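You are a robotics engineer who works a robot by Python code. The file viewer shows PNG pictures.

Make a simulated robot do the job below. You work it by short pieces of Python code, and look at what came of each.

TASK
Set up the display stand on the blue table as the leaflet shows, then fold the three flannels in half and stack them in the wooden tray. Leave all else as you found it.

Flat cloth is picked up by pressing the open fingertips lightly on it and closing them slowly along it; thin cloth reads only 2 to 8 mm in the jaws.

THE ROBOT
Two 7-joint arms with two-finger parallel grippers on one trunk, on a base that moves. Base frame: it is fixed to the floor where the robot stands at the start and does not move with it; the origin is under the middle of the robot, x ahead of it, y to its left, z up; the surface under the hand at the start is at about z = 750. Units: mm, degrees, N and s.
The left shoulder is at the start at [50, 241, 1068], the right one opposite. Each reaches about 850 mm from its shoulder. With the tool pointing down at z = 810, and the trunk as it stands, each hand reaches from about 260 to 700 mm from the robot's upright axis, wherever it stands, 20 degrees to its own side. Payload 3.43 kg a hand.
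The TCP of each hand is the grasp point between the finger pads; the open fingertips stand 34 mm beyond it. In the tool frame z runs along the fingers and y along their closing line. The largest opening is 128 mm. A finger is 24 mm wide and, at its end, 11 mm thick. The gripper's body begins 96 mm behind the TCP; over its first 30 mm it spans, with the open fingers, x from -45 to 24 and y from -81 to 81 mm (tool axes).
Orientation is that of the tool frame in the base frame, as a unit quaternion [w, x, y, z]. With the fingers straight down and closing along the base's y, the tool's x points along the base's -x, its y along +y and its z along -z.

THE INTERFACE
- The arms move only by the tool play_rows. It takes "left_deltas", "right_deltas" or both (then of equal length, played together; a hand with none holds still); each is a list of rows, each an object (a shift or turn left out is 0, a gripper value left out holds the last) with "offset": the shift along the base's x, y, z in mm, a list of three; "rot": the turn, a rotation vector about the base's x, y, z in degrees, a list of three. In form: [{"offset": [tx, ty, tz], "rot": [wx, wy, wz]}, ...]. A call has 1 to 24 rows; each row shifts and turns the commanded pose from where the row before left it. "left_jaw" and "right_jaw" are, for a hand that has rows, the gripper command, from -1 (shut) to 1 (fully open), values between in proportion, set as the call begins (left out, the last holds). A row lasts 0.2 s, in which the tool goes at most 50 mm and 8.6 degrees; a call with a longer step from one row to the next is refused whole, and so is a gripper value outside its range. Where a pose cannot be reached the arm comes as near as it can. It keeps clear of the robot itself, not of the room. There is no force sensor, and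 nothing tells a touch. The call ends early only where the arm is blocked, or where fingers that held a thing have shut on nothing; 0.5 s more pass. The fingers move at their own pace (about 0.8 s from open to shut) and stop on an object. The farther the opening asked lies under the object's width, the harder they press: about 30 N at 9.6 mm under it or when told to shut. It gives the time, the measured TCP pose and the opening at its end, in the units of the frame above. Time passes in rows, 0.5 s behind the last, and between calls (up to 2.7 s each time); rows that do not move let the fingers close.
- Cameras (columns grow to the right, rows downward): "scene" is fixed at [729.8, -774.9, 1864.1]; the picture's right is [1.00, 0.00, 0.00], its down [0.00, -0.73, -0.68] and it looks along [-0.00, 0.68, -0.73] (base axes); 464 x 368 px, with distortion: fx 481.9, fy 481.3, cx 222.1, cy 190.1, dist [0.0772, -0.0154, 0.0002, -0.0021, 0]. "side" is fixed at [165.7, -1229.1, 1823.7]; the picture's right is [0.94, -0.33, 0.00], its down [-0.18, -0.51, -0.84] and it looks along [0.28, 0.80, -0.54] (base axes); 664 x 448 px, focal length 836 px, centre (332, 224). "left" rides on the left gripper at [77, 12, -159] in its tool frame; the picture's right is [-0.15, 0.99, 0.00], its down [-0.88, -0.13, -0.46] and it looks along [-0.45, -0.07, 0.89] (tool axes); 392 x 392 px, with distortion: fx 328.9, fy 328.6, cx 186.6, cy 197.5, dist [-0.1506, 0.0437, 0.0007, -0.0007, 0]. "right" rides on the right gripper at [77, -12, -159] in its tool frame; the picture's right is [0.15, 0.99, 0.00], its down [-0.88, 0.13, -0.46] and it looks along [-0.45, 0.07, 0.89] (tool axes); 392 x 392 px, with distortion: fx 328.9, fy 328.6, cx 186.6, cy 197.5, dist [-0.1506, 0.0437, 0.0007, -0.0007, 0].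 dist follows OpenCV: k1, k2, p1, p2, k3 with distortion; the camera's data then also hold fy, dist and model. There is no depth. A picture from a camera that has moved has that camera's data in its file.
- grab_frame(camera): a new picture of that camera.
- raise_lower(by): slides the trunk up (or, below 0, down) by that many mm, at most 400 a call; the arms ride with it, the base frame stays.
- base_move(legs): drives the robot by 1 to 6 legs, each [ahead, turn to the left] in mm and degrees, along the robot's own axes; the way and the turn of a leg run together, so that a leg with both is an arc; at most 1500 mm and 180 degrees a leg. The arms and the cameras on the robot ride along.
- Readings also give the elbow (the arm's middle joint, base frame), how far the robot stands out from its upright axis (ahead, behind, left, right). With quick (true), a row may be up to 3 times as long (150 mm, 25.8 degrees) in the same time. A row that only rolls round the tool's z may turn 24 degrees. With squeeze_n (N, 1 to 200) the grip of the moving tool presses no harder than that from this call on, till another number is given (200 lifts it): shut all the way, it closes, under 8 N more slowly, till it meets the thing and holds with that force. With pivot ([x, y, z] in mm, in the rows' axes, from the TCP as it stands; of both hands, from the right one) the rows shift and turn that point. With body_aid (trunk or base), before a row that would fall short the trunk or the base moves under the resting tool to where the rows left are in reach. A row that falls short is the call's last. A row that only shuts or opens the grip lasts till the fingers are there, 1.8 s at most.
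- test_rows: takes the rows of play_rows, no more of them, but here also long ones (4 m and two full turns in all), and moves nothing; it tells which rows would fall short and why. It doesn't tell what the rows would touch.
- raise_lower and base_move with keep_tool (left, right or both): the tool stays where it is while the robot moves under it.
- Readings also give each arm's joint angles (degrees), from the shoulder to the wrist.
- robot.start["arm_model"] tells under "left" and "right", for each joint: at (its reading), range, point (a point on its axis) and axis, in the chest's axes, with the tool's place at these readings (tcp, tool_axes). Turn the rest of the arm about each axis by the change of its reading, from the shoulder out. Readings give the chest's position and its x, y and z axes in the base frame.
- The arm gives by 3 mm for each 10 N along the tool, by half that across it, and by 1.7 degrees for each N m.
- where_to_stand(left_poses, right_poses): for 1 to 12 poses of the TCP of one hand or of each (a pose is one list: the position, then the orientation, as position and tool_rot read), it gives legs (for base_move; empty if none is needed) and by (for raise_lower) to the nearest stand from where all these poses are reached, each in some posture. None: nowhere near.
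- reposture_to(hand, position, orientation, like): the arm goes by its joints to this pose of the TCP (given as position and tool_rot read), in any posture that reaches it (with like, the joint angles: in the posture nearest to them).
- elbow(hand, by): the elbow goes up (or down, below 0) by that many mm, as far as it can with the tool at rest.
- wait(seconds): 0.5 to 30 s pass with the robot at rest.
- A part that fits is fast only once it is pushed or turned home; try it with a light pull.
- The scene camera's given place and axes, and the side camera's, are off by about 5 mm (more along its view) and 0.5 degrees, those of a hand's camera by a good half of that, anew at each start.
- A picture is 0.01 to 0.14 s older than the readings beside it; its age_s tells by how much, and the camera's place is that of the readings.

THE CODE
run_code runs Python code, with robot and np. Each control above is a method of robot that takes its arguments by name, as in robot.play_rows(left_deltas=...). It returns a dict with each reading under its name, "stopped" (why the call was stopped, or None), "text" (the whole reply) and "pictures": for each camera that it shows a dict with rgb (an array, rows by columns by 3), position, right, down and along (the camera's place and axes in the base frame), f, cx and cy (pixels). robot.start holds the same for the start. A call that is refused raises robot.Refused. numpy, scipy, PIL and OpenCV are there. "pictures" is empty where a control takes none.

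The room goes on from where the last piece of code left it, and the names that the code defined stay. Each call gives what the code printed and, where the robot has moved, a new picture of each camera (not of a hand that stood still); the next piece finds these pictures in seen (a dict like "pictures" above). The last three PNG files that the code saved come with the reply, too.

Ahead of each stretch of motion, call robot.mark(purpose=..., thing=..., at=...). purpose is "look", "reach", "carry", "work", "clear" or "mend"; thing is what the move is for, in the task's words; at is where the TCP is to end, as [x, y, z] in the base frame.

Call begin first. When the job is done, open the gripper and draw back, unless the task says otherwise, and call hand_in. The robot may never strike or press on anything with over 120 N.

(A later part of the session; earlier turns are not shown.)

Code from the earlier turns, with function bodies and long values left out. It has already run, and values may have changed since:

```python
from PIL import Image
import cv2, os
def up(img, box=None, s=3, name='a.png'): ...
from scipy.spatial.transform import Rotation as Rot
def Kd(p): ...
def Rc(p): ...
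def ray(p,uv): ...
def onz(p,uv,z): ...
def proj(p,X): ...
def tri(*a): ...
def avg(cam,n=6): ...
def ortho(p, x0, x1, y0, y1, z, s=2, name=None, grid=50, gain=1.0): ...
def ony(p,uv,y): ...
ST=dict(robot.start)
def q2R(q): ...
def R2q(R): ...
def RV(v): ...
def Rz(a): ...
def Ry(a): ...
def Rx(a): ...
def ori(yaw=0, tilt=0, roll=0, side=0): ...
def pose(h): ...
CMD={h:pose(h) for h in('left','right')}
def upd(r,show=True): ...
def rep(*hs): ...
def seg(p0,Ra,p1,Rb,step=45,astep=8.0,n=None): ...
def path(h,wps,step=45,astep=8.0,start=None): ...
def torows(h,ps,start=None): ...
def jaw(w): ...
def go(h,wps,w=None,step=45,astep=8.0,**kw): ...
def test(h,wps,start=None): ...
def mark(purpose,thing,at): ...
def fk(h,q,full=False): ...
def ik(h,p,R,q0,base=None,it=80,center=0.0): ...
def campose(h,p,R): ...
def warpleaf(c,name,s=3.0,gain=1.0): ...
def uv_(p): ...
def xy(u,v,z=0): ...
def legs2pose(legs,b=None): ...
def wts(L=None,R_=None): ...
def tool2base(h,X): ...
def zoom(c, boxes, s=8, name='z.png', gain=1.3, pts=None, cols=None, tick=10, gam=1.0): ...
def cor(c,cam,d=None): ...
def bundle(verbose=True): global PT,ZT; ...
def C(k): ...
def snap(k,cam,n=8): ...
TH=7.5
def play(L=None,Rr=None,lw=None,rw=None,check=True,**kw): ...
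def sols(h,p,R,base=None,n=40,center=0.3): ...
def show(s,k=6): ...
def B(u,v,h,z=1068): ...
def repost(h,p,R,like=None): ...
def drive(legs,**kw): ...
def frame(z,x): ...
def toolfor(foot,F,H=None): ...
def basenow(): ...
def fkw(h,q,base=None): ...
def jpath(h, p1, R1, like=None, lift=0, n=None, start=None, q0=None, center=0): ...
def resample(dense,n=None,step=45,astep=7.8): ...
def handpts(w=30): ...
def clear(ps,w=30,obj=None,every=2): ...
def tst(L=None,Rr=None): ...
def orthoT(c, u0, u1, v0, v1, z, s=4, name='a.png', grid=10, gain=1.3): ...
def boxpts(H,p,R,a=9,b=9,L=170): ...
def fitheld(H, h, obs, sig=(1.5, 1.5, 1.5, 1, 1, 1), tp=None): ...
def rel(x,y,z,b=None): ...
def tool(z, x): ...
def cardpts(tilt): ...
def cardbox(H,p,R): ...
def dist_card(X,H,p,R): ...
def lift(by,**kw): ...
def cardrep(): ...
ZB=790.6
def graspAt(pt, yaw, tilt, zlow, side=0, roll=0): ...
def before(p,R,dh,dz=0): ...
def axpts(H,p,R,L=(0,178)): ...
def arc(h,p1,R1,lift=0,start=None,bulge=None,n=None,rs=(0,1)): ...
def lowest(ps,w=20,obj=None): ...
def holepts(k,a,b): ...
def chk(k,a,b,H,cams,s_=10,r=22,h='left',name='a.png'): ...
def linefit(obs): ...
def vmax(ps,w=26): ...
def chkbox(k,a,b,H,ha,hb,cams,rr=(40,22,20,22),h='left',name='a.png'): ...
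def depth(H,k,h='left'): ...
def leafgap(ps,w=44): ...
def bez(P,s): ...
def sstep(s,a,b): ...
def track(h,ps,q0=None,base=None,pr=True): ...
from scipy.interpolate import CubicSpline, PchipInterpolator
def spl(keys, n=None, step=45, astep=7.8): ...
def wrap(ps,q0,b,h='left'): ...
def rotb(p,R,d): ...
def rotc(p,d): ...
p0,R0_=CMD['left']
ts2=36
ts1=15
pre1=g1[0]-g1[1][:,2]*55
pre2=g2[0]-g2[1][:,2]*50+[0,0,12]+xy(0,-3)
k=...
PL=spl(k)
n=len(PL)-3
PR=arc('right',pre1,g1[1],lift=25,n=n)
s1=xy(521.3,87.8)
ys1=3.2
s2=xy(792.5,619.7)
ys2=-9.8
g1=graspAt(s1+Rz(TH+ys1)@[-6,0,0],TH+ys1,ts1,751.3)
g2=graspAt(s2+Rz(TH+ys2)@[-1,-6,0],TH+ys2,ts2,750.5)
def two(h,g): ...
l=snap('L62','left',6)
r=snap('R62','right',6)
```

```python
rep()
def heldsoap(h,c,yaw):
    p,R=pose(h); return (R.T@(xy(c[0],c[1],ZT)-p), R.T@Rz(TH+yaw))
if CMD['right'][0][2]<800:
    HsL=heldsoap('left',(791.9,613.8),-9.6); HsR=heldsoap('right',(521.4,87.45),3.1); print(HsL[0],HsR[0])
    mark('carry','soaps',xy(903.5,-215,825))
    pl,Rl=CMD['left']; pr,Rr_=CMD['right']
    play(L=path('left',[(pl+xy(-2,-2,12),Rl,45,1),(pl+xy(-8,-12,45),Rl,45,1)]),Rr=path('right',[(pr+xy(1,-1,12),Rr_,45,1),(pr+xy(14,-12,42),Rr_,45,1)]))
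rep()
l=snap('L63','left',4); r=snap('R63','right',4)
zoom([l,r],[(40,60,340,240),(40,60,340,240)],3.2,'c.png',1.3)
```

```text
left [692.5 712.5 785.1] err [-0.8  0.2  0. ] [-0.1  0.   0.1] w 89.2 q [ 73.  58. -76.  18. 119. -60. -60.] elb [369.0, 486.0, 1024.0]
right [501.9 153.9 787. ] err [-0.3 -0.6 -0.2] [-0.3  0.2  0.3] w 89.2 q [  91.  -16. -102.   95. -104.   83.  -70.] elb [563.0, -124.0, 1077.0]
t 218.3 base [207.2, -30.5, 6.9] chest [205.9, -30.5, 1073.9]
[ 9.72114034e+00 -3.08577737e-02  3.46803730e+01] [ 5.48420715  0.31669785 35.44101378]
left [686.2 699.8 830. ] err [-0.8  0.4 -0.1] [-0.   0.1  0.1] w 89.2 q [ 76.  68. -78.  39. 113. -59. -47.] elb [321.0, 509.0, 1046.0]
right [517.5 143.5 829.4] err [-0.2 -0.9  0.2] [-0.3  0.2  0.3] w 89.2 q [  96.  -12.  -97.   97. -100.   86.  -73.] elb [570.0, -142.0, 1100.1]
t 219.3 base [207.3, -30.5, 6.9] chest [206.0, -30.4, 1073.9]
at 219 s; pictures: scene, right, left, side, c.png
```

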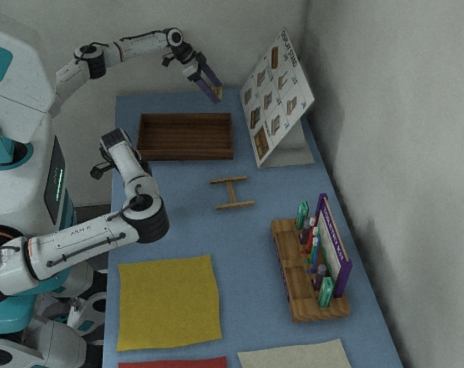

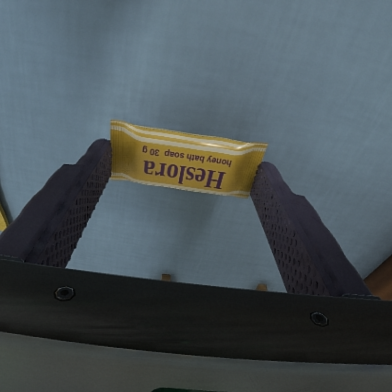

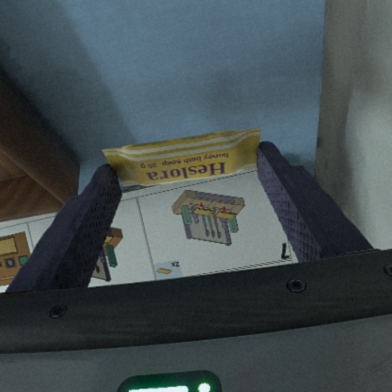

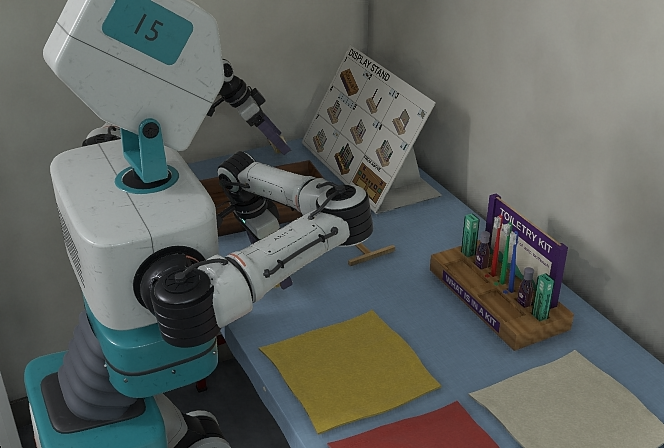

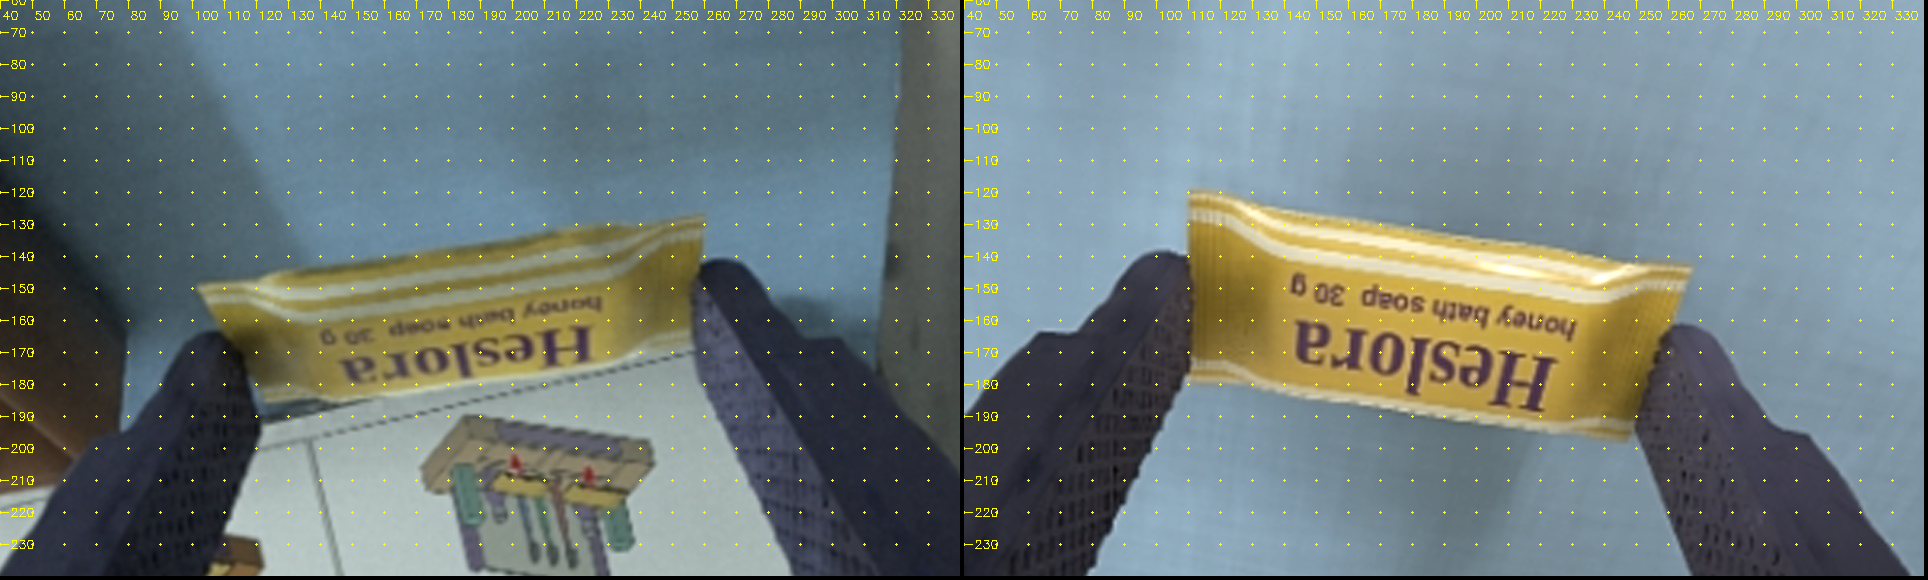

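```python
PK={'R':xy(903.5,-215,ZB),'L':xy(903.5,-95.3,ZB)}
gR=toolfor(PK['R']+[0,0,24],Rz(TH),HsR); gL=toolfor(PK['L']+[0,0,24],Rz(TH),HsL)
PR=arc('right',gR[0],gR[1],lift=22,n=13)
pl,Rl=CMD['left']
PL=resample([(bez([pl,pl+xy(-10,-25,75),xy(770,400,875),xy(790,230,865)],s),Rot.from_rotvec(Rot.from_matrix(gL[1]@Rl.T).as_rotvec()*s).as_matrix()@Rl) for s in np.linspace(0,1,60)],13)
clear(PR,90,every=3); clear(PL,90,every=2); track('right',PR)
if tst(L=PL,Rr=PR):
    play(L=PL,Rr=PR); rep()
    r=snap('R64','right',8)
    orthoT(r,860,960,-285,-145,ZB,7,'a.png',gain=1.5)
```

```text
0 tcp uv [560.  54.] z 836 | hand zmin 801 umax 582 v -30..135
 3 tcp uv [644. -13.] z 853 | hand zmin 818 umax 666 v -96..68
 6 tcp uv [729. -80.] z 862 | hand zmin 827 umax 750 v -162..1
 9 tcp uv [ 815. -148.] z 860 | hand zmin 824 umax 835 v -229..-66
12 tcp uv [ 900. -215.] z 850 | hand zmin 815 umax 920 v -296..-133
 0 tcp uv [769. 587.] z 854 | hand zmin 820 umax 805 v 509..680
 2 tcp uv [768. 531.] z 875 | hand zmin 841 umax 802 v 452..621
 4 tcp uv [770. 470.] z 879 | hand zmin 845 umax 802 v 391..559
 6 tcp uv [773. 410.] z 877 | hand zmin 843 umax 805 v 330..496
 8 tcp uv [778. 350.] z 873 | hand zmin 839 umax 808 v 270..434
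10 tcp uv [783. 290.] z 869 | hand zmin 835 umax 813 v 209..373
12 tcp uv [790. 230.] z 864 | hand zmin 831 umax 819 v 149..311
0 [ 99.  -8. -99.  98. -97.  82. -77.] err 0.0 marg 15 elb [ 577. -167. 1120.]
3 [ 102.    5. -101.   96.  -94.   78.  -91.] err 0.0 marg 28 elb [ 589. -234. 1136.]
6 [ 101.   14. -101.   86.  -93.   77. -109.] err 0.0 marg 37 elb [ 592. -281. 1126.]
9 [  97.   16.  -99.   68.  -93.   77. -128.] err 0.0 marg 38 elb [ 593. -293. 1106.]
12 [  92.    7.  -94.   33.  -92.   76. -155.] err 0.0 marg 17 elb [ 596. -246. 1081.]
every row is in reach
left [752.9 331.5 865.6] err [-0.3  0.4  0.6] [ 0.  -0.1  0. ] w 89.2 q [ 85.  58. -87. 105.  59. -66.  53.] elb [371.0, 489.0, 1060.0]
right [919.4 -96.  849.7] err [-0.8 -0.1 -0.6] [-0.3  0.2 -0.1] w 89.2 q [  92.    7.  -94.   32.  -92.   76. -155.] elb [596.0, -244.0, 1081.0]
t 222.4 base [207.2, -30.5, 6.9] chest [205.9, -30.4, 1074.1]
at 222 s; pictures: scene, right, left, side, a.png
```

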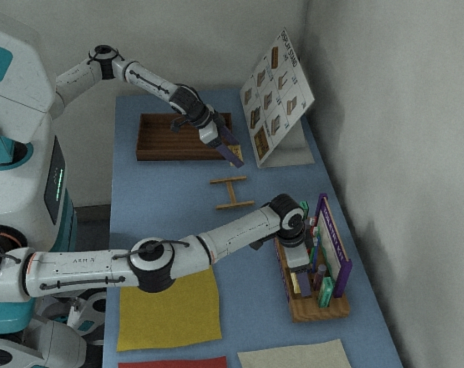

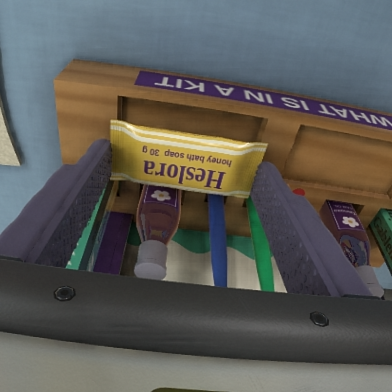

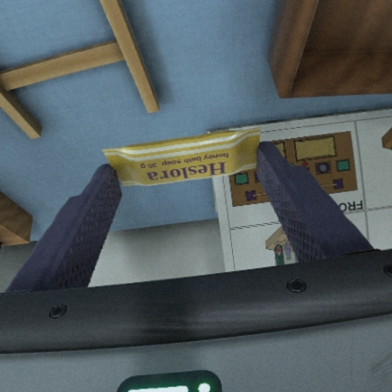

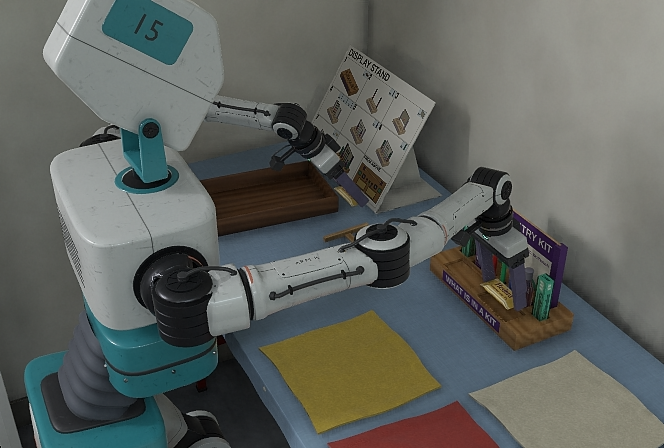

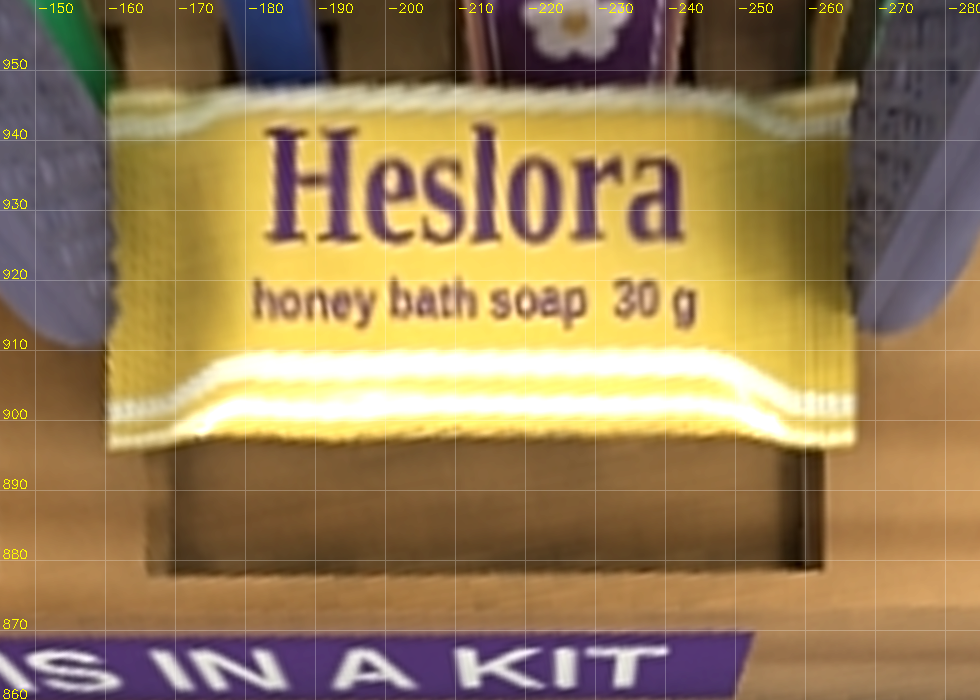

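```python
gR2=toolfor(xy(903.2,-214.3,ZB-1.0),Rz(TH+0.2),HsR)
mark('carry','soap',gR2[0])
go('right',[(gR2[0]+[0,0,6],gR2[1],20),(gR2[0],gR2[1],6)])
rep('right')
p,R=pose('right'); print(uv_(p+R@HsR[0]),(p+R@HsR[0])[2])
r=snap('R65','right',6); orthoT(r,860,960,-285,-145,ZB,7,'a.png',gain=1.5)
```

```text
right [919.8 -95.8 826.5] err [ 0.  -0.6  1.2] [-0.3 -0.1 -0.4] w 89.2 q [  89.    7.  -95.   32.  -93.   74. -154.] elb [595.0, -244.0, 1069.0]
t 223.1 base [207.2, -30.5, 6.8] chest [205.5, -30.5, 1074.2]
[ 903.19424931 -215.04436986] 790.8342338850352
at 223 s; pictures: scene, right, side, a.png
```

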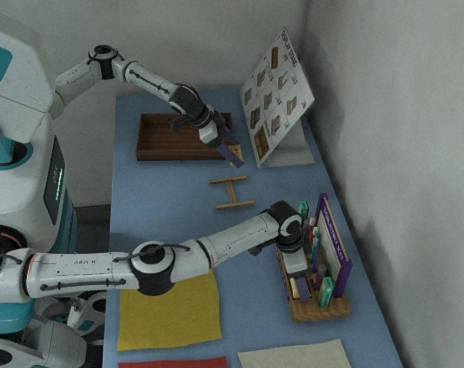

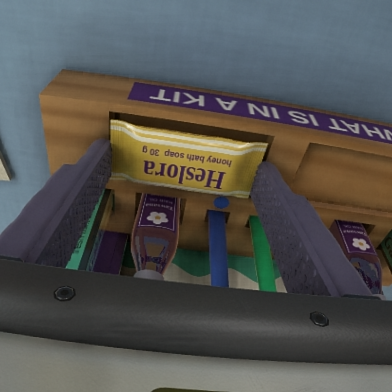

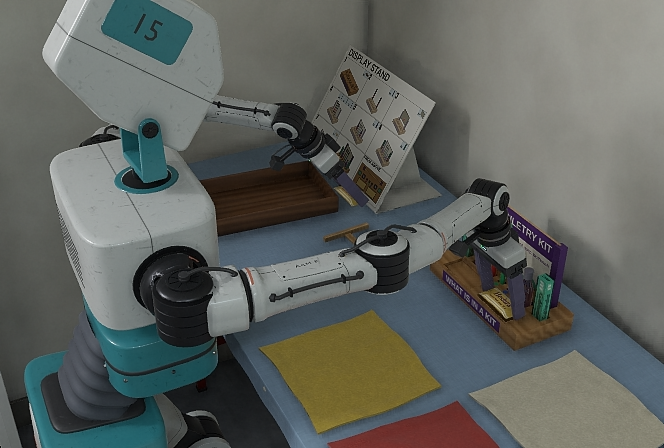

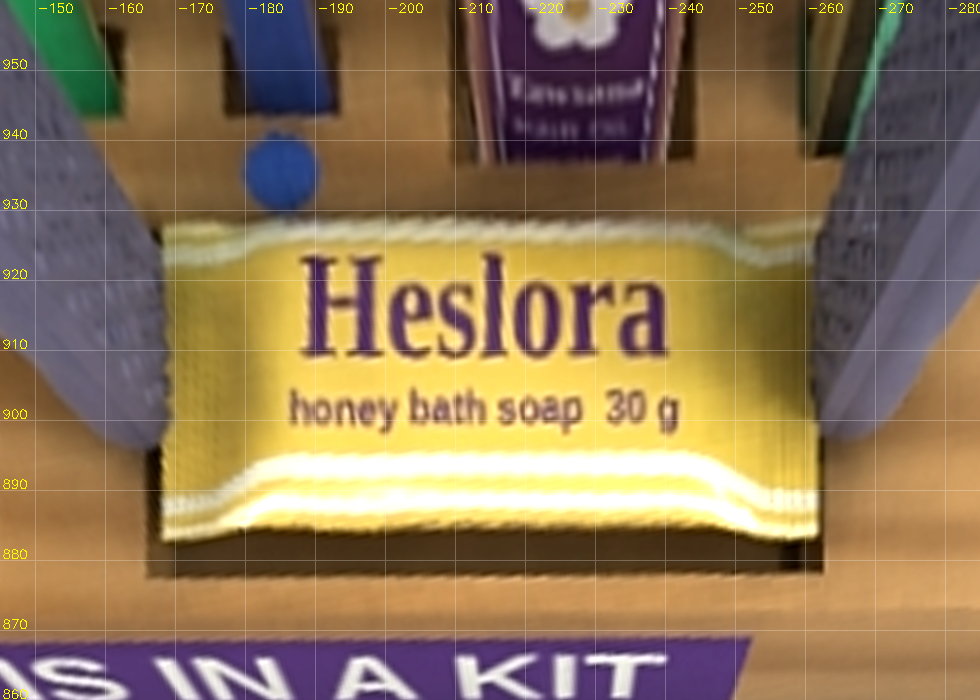

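```python
mark('clear','soap',CMD['right'][0]+[0,0,40])
play(Rr=[CMD['right']]*2,rw=99)
rep('right')
r=snap('R66','right',6); s=snap('sc66','scene',8)
orthoT(r,860,960,-285,-145,ZB,6,'a.png',gain=1.5)
orthoT(C('sc50'),410,720,-360,-50,755,3,'b.png',20)
orthoT(C('L55'),480,850,300,540,794.5,3,'c.png',20,gain=2.2)
```

```text
right [920.2 -96.6 826.4] err [ 0.4 -1.4  1.1] [ 0.  -0.2  0.1] w 99.0 q [  89.    8.  -94.   33.  -93.   74. -155.] elb [596.0, -246.0, 1069.0]
t 223.9 base [207.2, -30.5, 6.9] chest [205.6, -30.6, 1074.1]
at 224 s; pictures: scene, right, side, a.png, b.png, c.png
```

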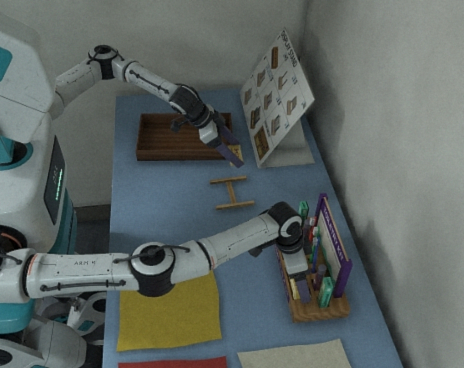

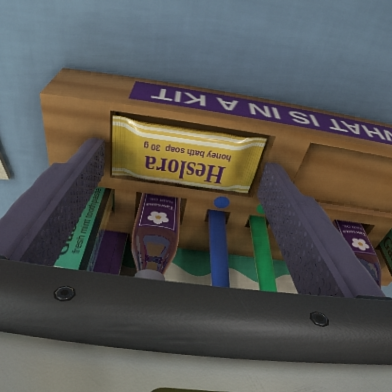

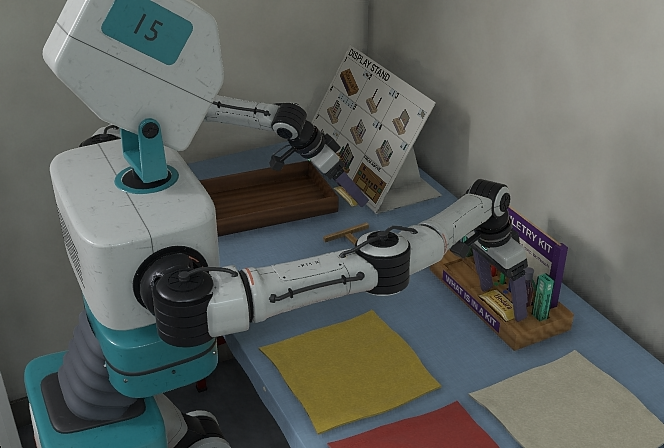

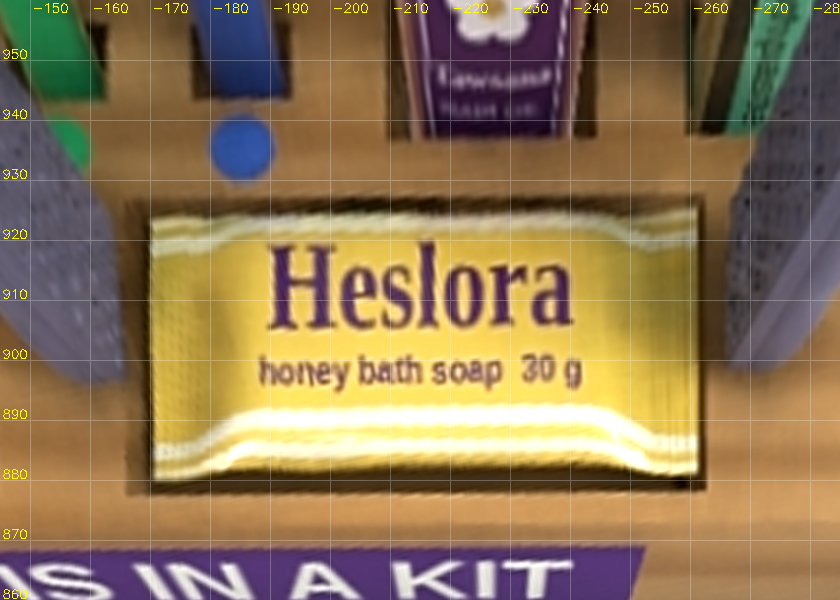

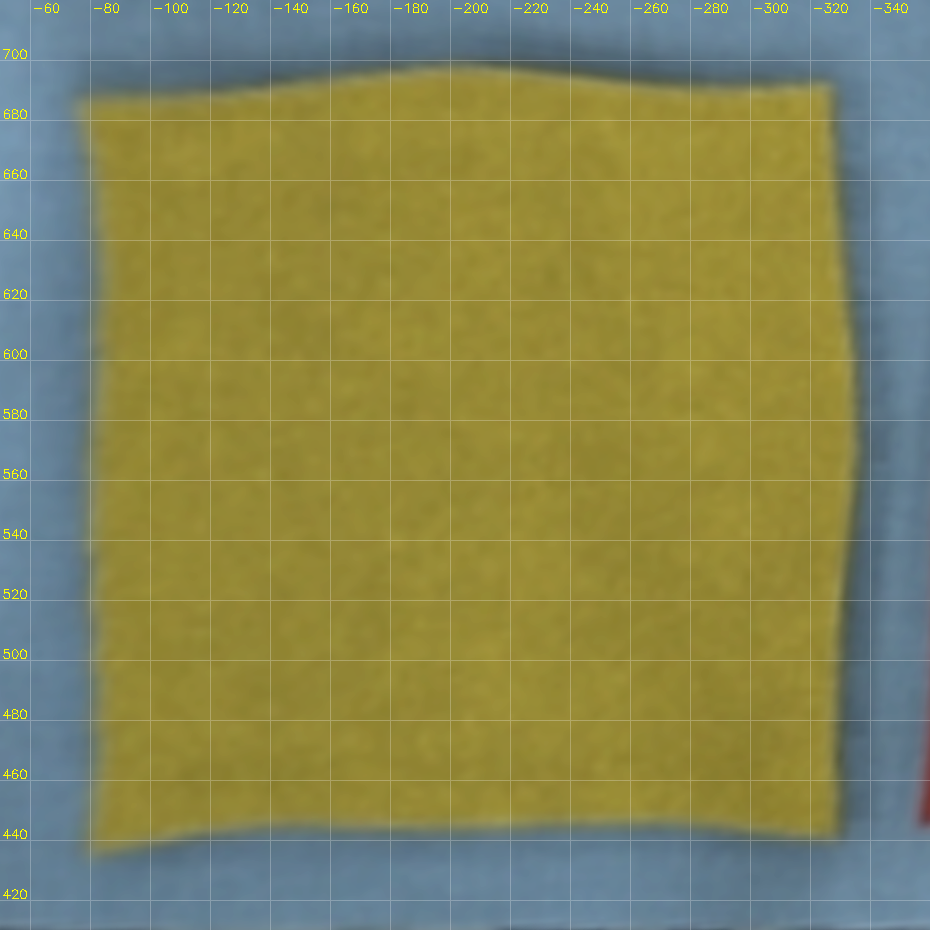

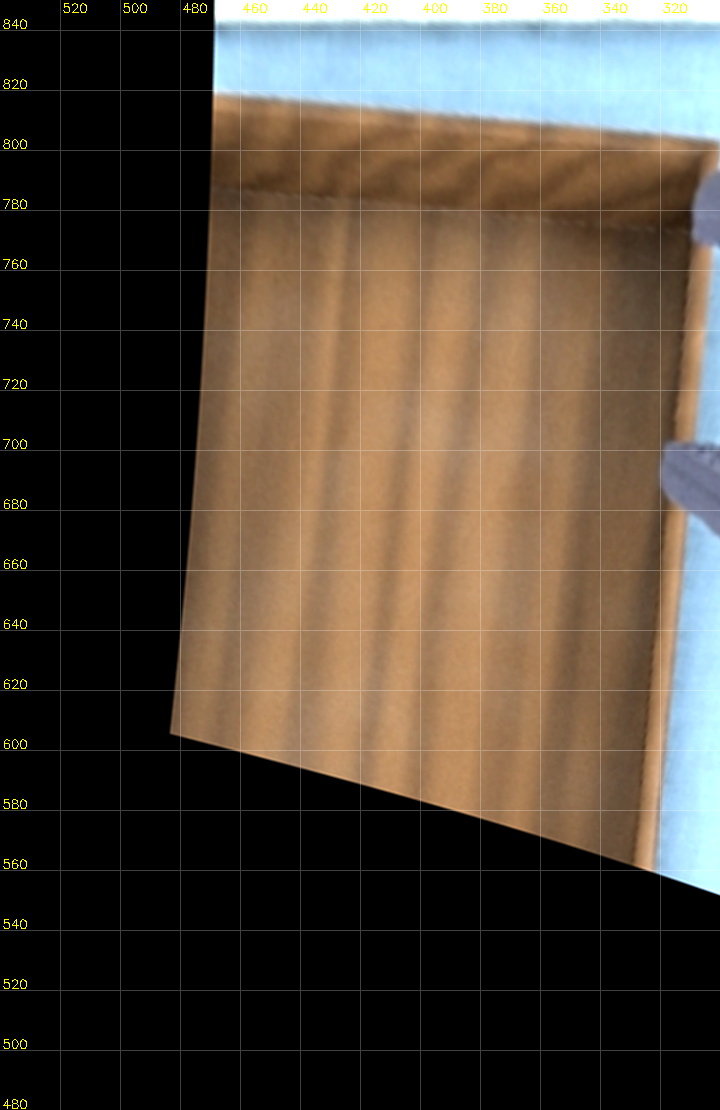

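```python
c=C('L55'); cu=uv_(c['position']); print(cu,c['position'][2])
print('floor z',c['position'][2]-(c['position'][2]-794.5)*(806-cu[0])/(779-cu[0]))
TRC=np.array([595,494,0.]); TRY=2.4
def tr(a,b,z): return TRC+Rz(TRY)@np.array([a,b,0.])+[0,0,z]
def pair(c,yaw,side=0,sp=185,rr=0):
    R=ori(yaw,0,0,side); d=R[:,0]*sp/2; c=np.array(c,float)-R[:,2]*34
    return (c+d,R),(c-d,R@Rz(rr))
def pspl(keys,n=None,step=45,astep=7.8,rr=0):
    # keys: (s, tipcentre, yaw, side, spacing)
    s=np.array([k[0] for k in keys],float); P=PchipInterpolator(s,np.array([k[1] for k in keys],float)); A=PchipInterpolator(s,np.array([k[2:5] for k in keys],float))
    T=np.linspace(s[0],s[-1],300); D=[pair(P(t),*A(t),rr=rr) for t in T]
    d=[0]
    for a,b in zip(D[:-1],D[1:]): d.append(d[-1]+max(np.linalg.norm(a[0][0]-b[0][0])/step,np.linalg.norm(a[1][0]-b[1][0])/step,np.degrees(Rot.from_matrix(a[0][1]@b[0][1].T).magnitude())/astep,1e-9))
    n=max(n or 0,int(np.ceil(d[-1]))); tt=np.interp(np.linspace(0,d[-1],n+1)[1:],d,T)
    O=[pair(P(t),*A(t),rr=rr) for t in tt]
    return [o[0] for o in O],[o[1] for o in O]
cb=np.array([*ST['robot x, y, heading'][:2],0])
def back(ps,d): return [(cb+Rz(-d)@(p-cb),Rz(-d)@R) for p,R in ps]
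yc_=xy(566.5,-205.5,755)
Ly,Ry_=pair(yc_,TH-90)
pr,Rr_=CMD['right']
PRr=spl([(0,pr,TH,15,0),(0.15,pr+xy(-12,0,45),TH,15,0),(0.6,xy(720,-290,890),TH-45,8,0),(1,Ry_[0]+[0,0,60],TH-90,0,0)])
print('right retreat'); o=track('right',PRr+[Ry_]); qR=o[-1][0]
PLs=arc('left',gL[0],gL[1],lift=10)
PLy=spl([(0,gL[0],TH,36,0),(0.2,gL[0]+xy(-30,0,30),TH,36,0),(1,Ly[0]+[0,0,60],TH-90,0,0)])
print('left'); o=track('left',PLs+PLy+[Ly]); qL=o[-1][0]
D=45.6
a,b=pspl([(0,tr(0,78,900),TRY,30,185),(0.3,tr(0,78,858),TRY,38,185),(0.65,tr(0,15,830),TRY,40,185),(1,tr(0,-20,770),TRY,38,185)])
a=back(a,D); b=back(b,D)
c1_,c2_=pspl([(0,yc_,TH-90,0,185),(0.3,yc_+[0,0,120],TH-90,0,185),(1,cb+Rz(-D)@(tr(0,78,900)-cb),TRY-D,30,185)])
print('L'); track('left',c1_+a,qL); print('R'); track('right',c2_+b,qR)
```

```text
[579.18567859 328.14221426] 1094.632922180409
floor z 753.9444039754949
right retreat
0 [  94.   11.  -94.   41.  -93.   77. -150.] err 0.0 marg 22 elb [ 596. -266. 1092.]
3 [ 100.   29.  -98.   74.  -92.   84. -114.] err 0.0 marg 31 elb [ 577. -362. 1119.]
6 [ 104.   40. -101.   92.  -87.   89.  -85.] err 0.0 marg 26 elb [ 550. -416. 1131.]
9 [ 105.   50. -102.  108.  -84.   89.  -56.] err 0.0 marg 26 elb [ 521. -460. 1126.]
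12 [100.  60. -99. 125. -86.  87. -26.] err 0.0 marg 19 elb [ 487. -499. 1101.]
13 [  91.   59. -101.  124.  -96.   81.  -25.] err 0.0 marg 20 elb [ 491. -497. 1072.]
left
0 [ 84.  52. -85. 103.  57. -69.  57.] err 0.0 marg 41 elb [ 405.  470. 1054.]
3 [ 84.  30. -84.  89.  53. -75.  63.] err 0.0 marg 40 elb [ 488.  383. 1046.]
6 [ 83.   5. -84.  63.  50. -73.  62.] err 0.0 marg 28 elb [ 533.  261. 1040.]
9 [ 86.   5. -84.  74.  54. -80.  66.] err 0.0 marg 28 elb [ 535.  260. 1053.]
12 [ 88.  13. -85.  89.  69. -78.  51.] err 0.0 marg 36 elb [ 526.  301. 1066.]
15 [ 91.  14. -87.  93.  82. -78.  32.] err 0.0 marg 37 elb [ 524.  308. 1078.]
18 [ 93.  11. -91.  95.  91. -82.  16.] err 0.0 marg 33 elb [ 528.  292. 1093.]
21 [ 97.   5. -95.  98.  96. -85.   3.] err 0.0 marg 28 elb [ 533.  258. 1111.]
22 [ 91.   4. -99.  97.  89. -81.   4.] err 0.0 marg 27 elb [ 536.  256. 1074.]
L
0 [ 95.   5. -96.  98.  94. -84.   3.] err 0.0 marg 28 elb [ 534.  258. 1100.]
3 [107.   9. -94.  96. 104. -87.   2.] err 0.0 marg 28 elb [ 518.  278. 1166.]
6 [109.  15. -98.  93.  96. -87.   4.] err 0.0 marg 28 elb [ 507.  308. 1173.]
9 [ 108.   15. -101.   83.   87.  -88.    5.] err 0.0 marg 27 elb [ 509.  310. 1165.]
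12 [ 103.    9. -102.   64.   76.  -89.    3.] err 0.0 marg 26 elb [ 524.  282. 1141.]
15 [  96.    6. -105.   78.   62.  -93.   24.] err 0.0 marg 22 elb [ 533.  265. 1104.]
17 [  90.    3. -107.   79.   59.  -92.   30.] err 0.0 marg 23 elb [ 537.  249. 1067.]
R
0 [ 95.  60. -97. 125. -89.  87. -26.] err 0.0 marg 19 elb [ 488. -500. 1087.]
3 [108.  52. -96. 115. -79.  91. -32.] err 0.0 marg 24 elb [ 510. -470. 1137.]
6 [106.  36. -97.  94. -85.  83. -49.] err 0.0 marg 32 elb [ 557. -398. 1145.]
9 [100.  19. -93.  65. -88.  74. -72.] err 0.0 marg 41 elb [ 589. -312. 1124.]
12 [  95.  -12.  -83.    3.  -82.   67. -117.] err 28.8 marg 1 elb [ 572. -146. 1100.]
15 [ 85.  20. -87.  59. -93.  49. -92.] err 0.0 marg 43 elb [ 591. -315. 1050.]
17 [ 79.  26. -89.  67. -99.  45. -88.] err 0.0 marg 49 elb [ 580. -348. 1021.]
at 224 s; pictures: none, as the robot has not moved
```

```python
pr,Rr_=CMD['right']
PRr=spl([(0,pr,TH+0.2,15,0),(0.15,pr+xy(-12,0,45),TH,15,0),(0.6,xy(720,-290,890),TH-45,8,0),(1,Ry_[0]+[0,0,75],TH-90,0,0)])
gL=toolfor(xy(903.2,-95.3,ZB+22),Rz(TH),HsL)
PLs=arc('left',gL[0],gL[1],lift=10,n=len(PRr)-2)
if tst(L=[CMD['left']]*2+PLs,Rr=PRr):
    mark('clear','soap',PRr[1][0])
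    play(Rr=PRr[:2])
    mark('carry','soap',gL[0]-[0,0,22])
    play(L=PLs,Rr=PRr[2:],rw=64); rep()
    l=snap('L67','left',8); r=snap('R67','right',6)
    orthoT(l,860,960,-165,-25,ZB,7,'a.png',gain=1.5)
```

```text
every row is in reach
left [895.5  22.6 846.9] err [0.  0.7 0.5] [-0.   0.   0.2] w 89.2 q [ 85.  -5. -88.  48.  54. -68.  60.] elb [535.0, 206.0, 1049.0]
right [ 600.7 -221.9  864.8] err [ 0.1 -0.4  0.8] [ 0.2  0.  -0.1] w 66.1 q [ 99.  60. -96. 125. -85.  89. -26.] elb [485.0, -500.0, 1102.0]
t 227.5 base [207.3, -30.5, 6.9] chest [206.1, -30.2, 1076.6]
at 227 s; pictures: scene, right, left, side, a.png
```

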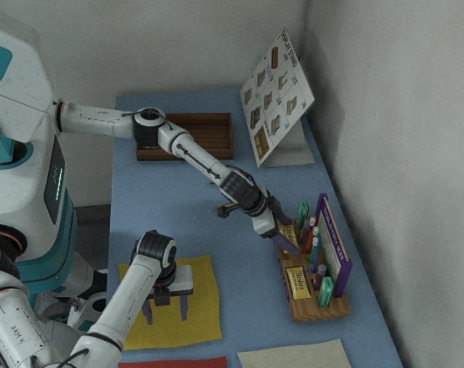

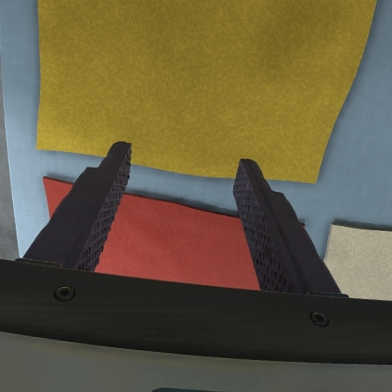

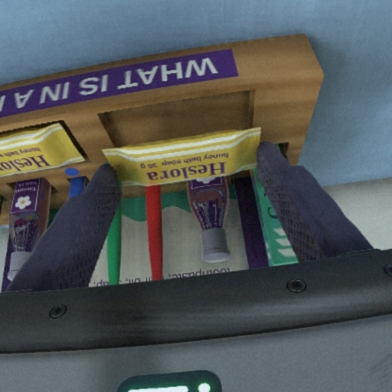

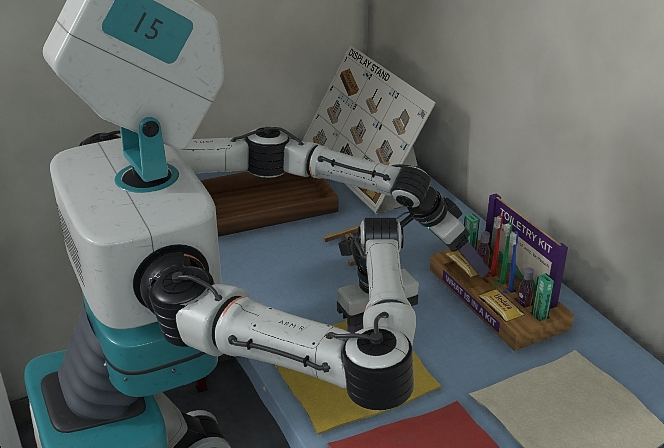

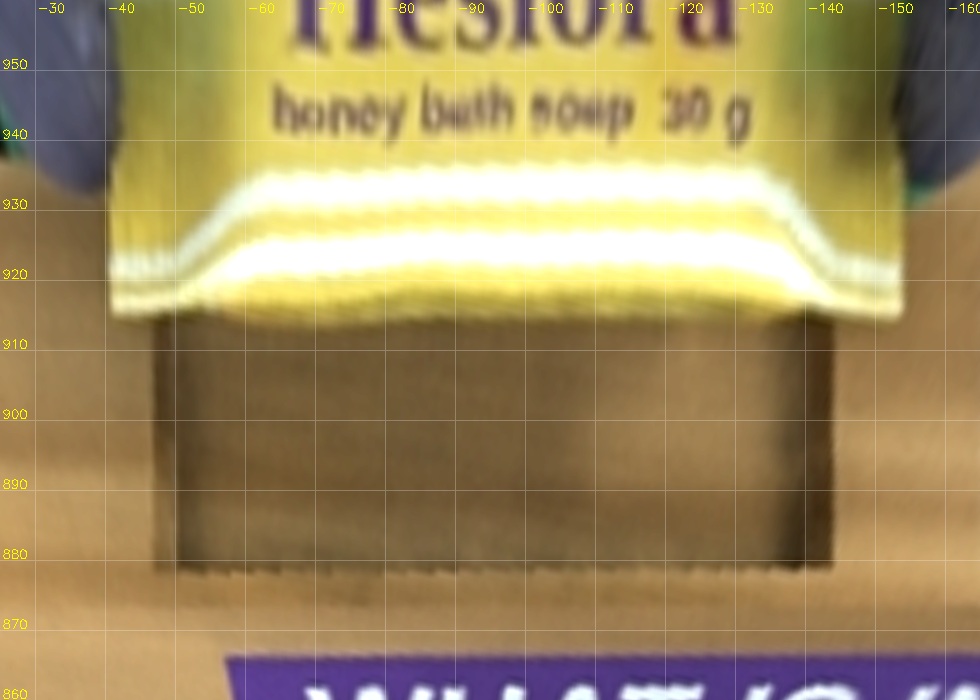

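```python
gL2=toolfor(xy(903.0,-95.9,ZB-0.6),Rz(TH+0.2),HsL)
go('left',[(gL2[0]+[0,0,6],gL2[1],20),(gL2[0],gL2[1],6)])
rep('left')
p,R=pose('left'); f=p+R@HsL[0]; print(uv_(f),f[2])
l=snap('L68','left',6); orthoT(l,860,960,-165,-25,ZB,7,'a.png',gain=1.5)
orthoT(C('R67'),410,720,-360,-50,755,3,'b.png',20)
```

```text
left [895.1  21.7 824.3] err [-0.3  0.5  0.5] [-0.1  0.  -0.3] w 89.2 q [ 83.  -5. -89.  47.  53. -66.  61.] elb [533.0, 204.0, 1037.0]
t 228.4 base [207.2, -30.5, 6.9] chest [205.9, -30.5, 1076.4]
[902.76433841 -95.51112594] 790.518312621082
at 228 s; pictures: scene, left, side, a.png, b.png
```

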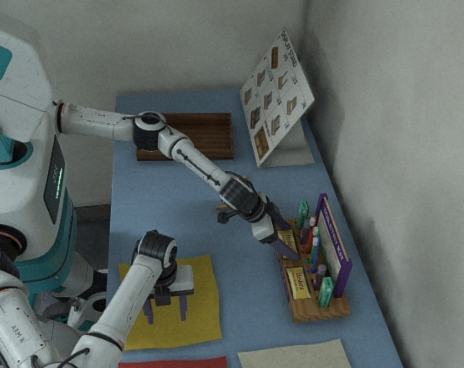

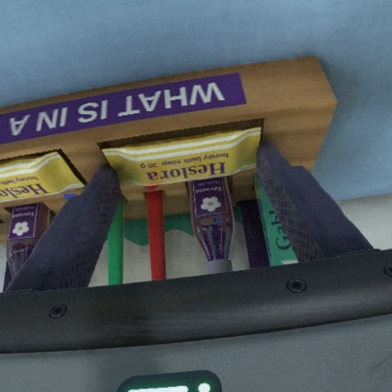

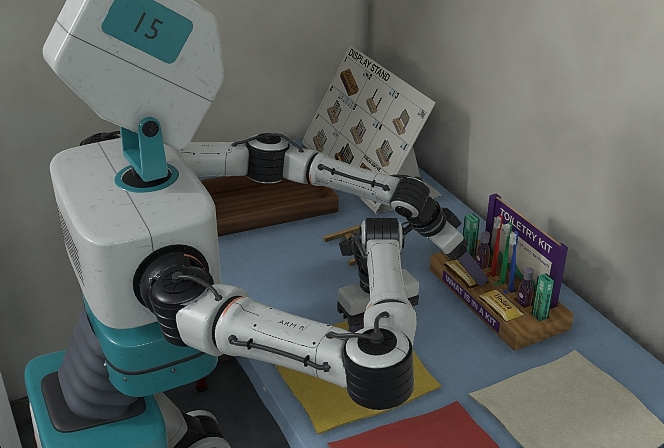

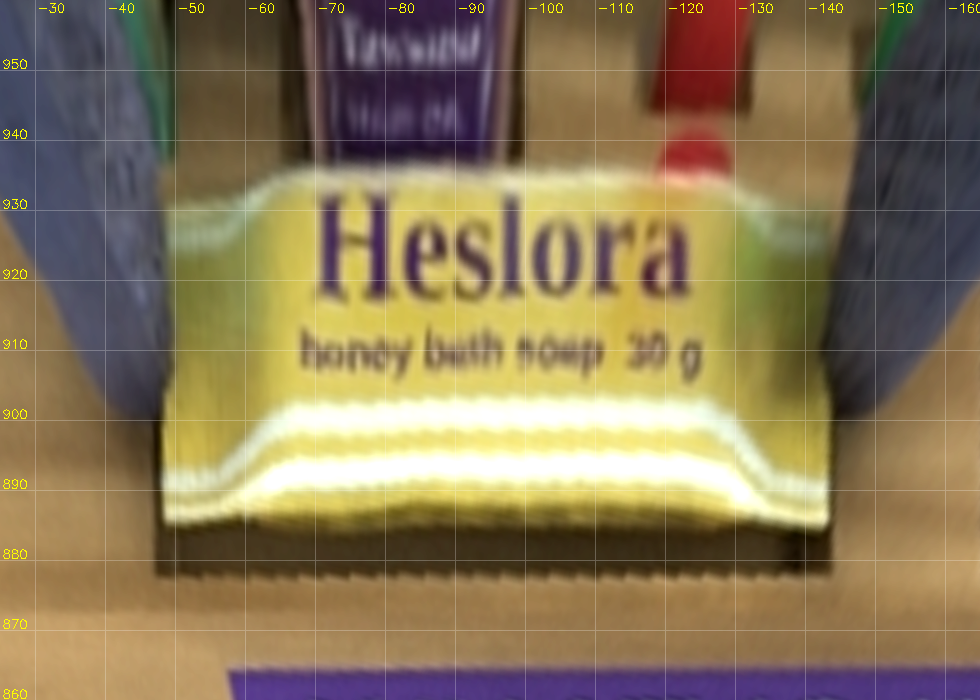

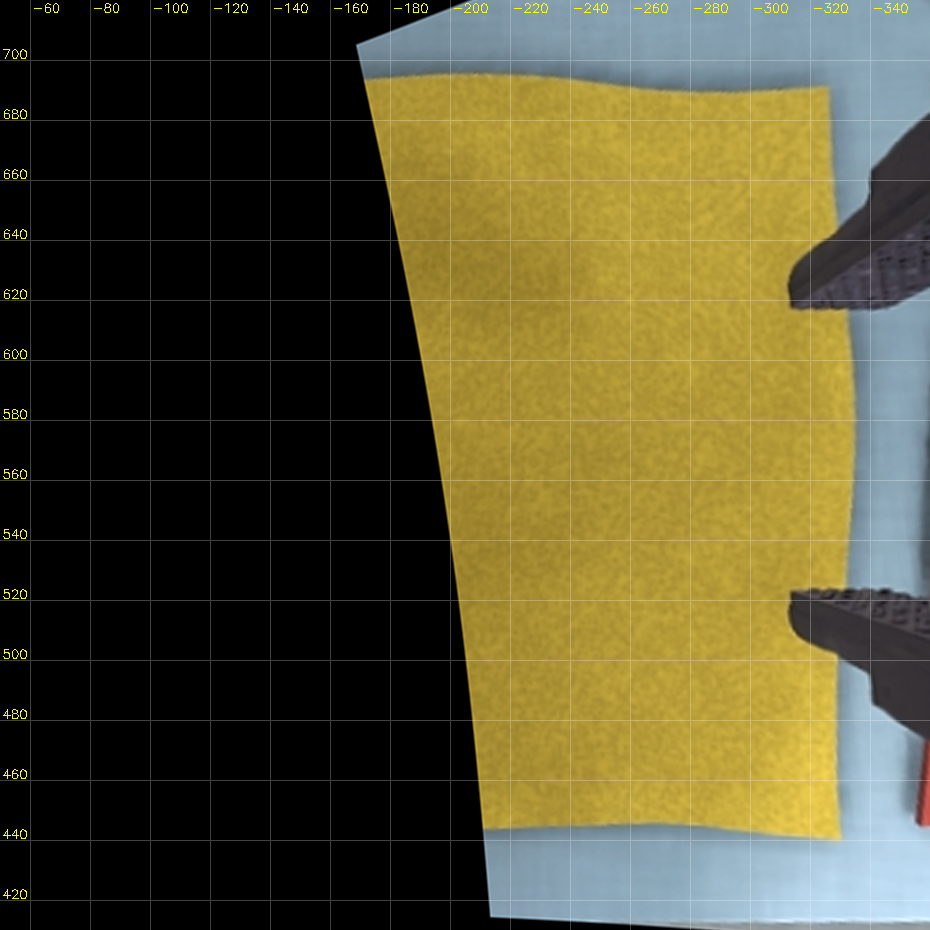

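```python
rep()
pl,Rl=CMD['left']
if ST['left_gripper_width']<92 and pl[2]<830:
    Ly,Ry_=pair(xy(566.5,-205.5,755),TH-89.3)
    PLy=spl([(0,pl,TH+0.2,36,0),(0.17,pl+xy(-22,0,38),TH,36,0),(0.6,xy(710,-95,880),TH-45,19,0),(1,Ly[0]+[0,0,70],TH-89.3,0,0)])
    ok=tst(L=PLy+[Ly])
    mark('clear','soap',PLy[1][0])
    play(L=[CMD['left']]*2,lw=98)
    l=snap('L69','left',4); orthoT(l,860,960,-165,-25,ZB,5,'a.png',gain=1.5)
    play(L=PLy[:2])
    l=snap('L70','left',4); Image.fromarray(cv2.resize(l['rgb'],None,fx=2,fy=2,interpolation=cv2.INTER_CUBIC)).save('b.png')
    if ok:
        mark('reach','yellow flannel',Ly[0])
        play(L=PLy[2:],lw=64)
    rep()
```

```text
left [895.1  21.7 824.3] err [-0.3  0.5  0.5] [-0.1  0.  -0.3] w 89.2 q [ 83.  -5. -89.  47.  53. -66.  61.] elb [533.0, 204.0, 1037.0]
right [ 600.9 -221.8  864. ] err [ 0.3 -0.3  0. ] [ 0.1  0.3 -0.1] w 63.0 q [ 99.  60. -96. 124. -85.  89. -26.] elb [486.0, -500.0, 1102.0]
t 228.4 base [207.2, -30.5, 6.9] chest [205.9, -30.5, 1076.4]
every row is in reach
left [574.4 -38.4 858.9] err [-0.9 -0.2 -0.1] [ 0.3 -0.2 -0.2] w 65.1 q [ 90.   4. -86.  98.  90. -94.   4.] elb [533.0, 258.0, 1076.0]
right [ 600.8 -221.9  864. ] err [ 0.2 -0.4  0. ] [ 0.1  0.3 -0.1] w 63.0 q [ 99.  60. -95. 124. -84.  90. -26.] elb [486.0, -499.0, 1100.0]
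t 233.0 base [207.2, -30.5, 6.9] chest [205.9, -30.6, 1073.5]
at 233 s; pictures: scene, left, side, a.png, b.png
```

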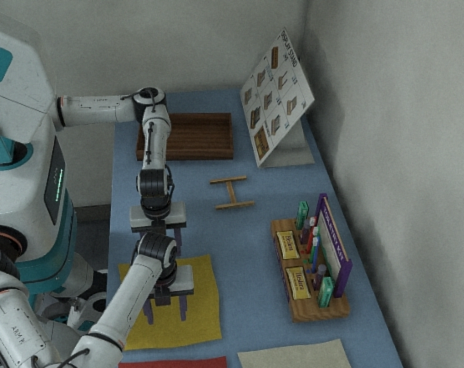

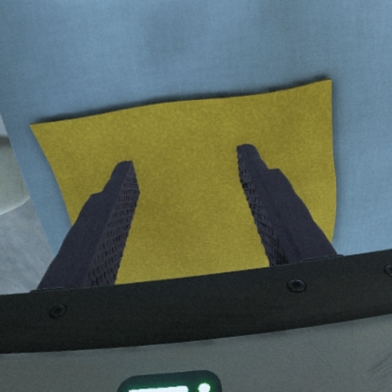

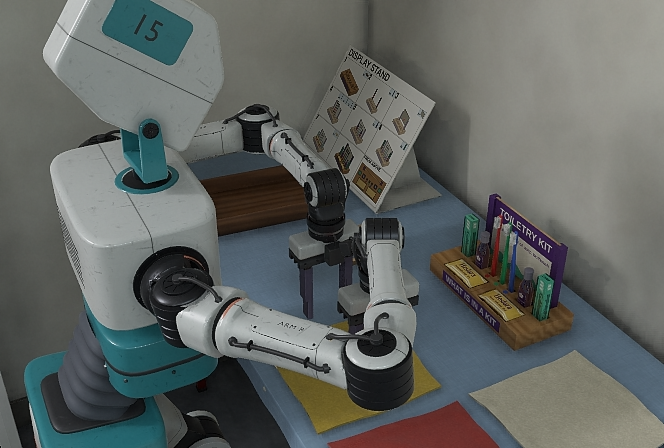

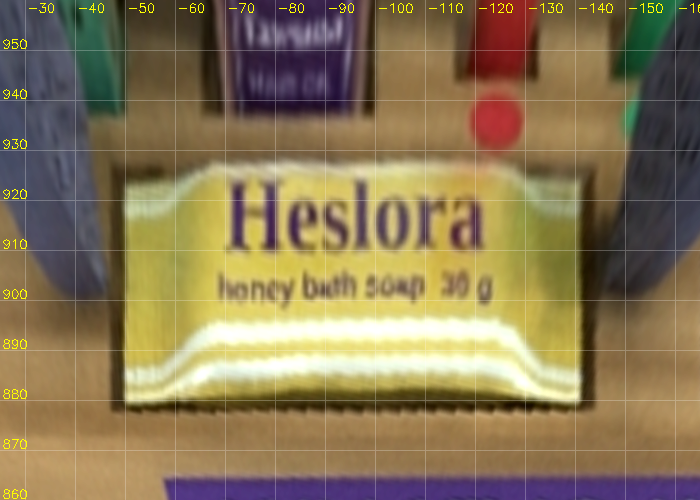

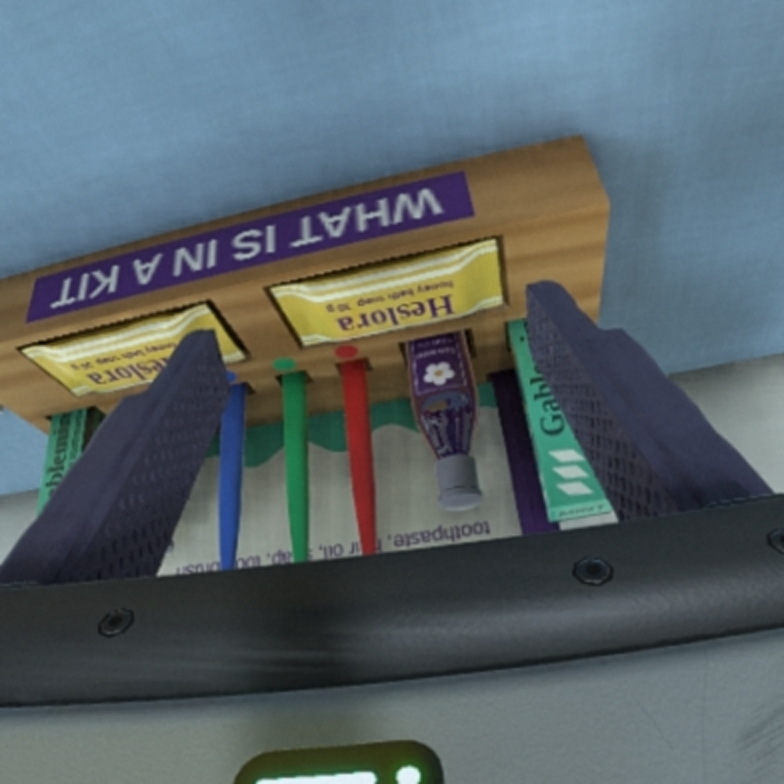

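```python
l=snap('L71','left',6); orthoT(l,410,720,-360,-50,755,3,'a.png',20)
Ly,Ry_=pair(xy(566.0,-205.5,752.5),TH-89.3)
def down(h,g,n1=2):
    p,R=CMD[h]; return path(h,[(g[0]+[0,0,12],g[1],45,n1),(g[0]+[0,0,4],g[1],45,1),(g[0],g[1],45,1)])
play(L=down('left',Ly),Rr=down('right',Ry_))
rep()
```

```text
left [574.3 -38.3 787.8] err [-0.5  0.   1.3] [ 0.1 -0.2 -0.1] w 61.2 q [ 84.   5. -93.  97.  84. -87.   4.] elb [531.0, 258.0, 1041.0]
right [ 600.8 -221.9  788. ] err [-0.4 -0.5  1.5] [ 0.1  0.2 -0.2] w 63.0 q [  91.   60. -102.  124.  -95.   81.  -26.] elb [491.0, -497.0, 1073.0]
t 234.7 base [207.3, -30.5, 6.9] chest [205.4, -30.4, 1073.5]
at 235 s; pictures: scene, right, left, side, a.png
```

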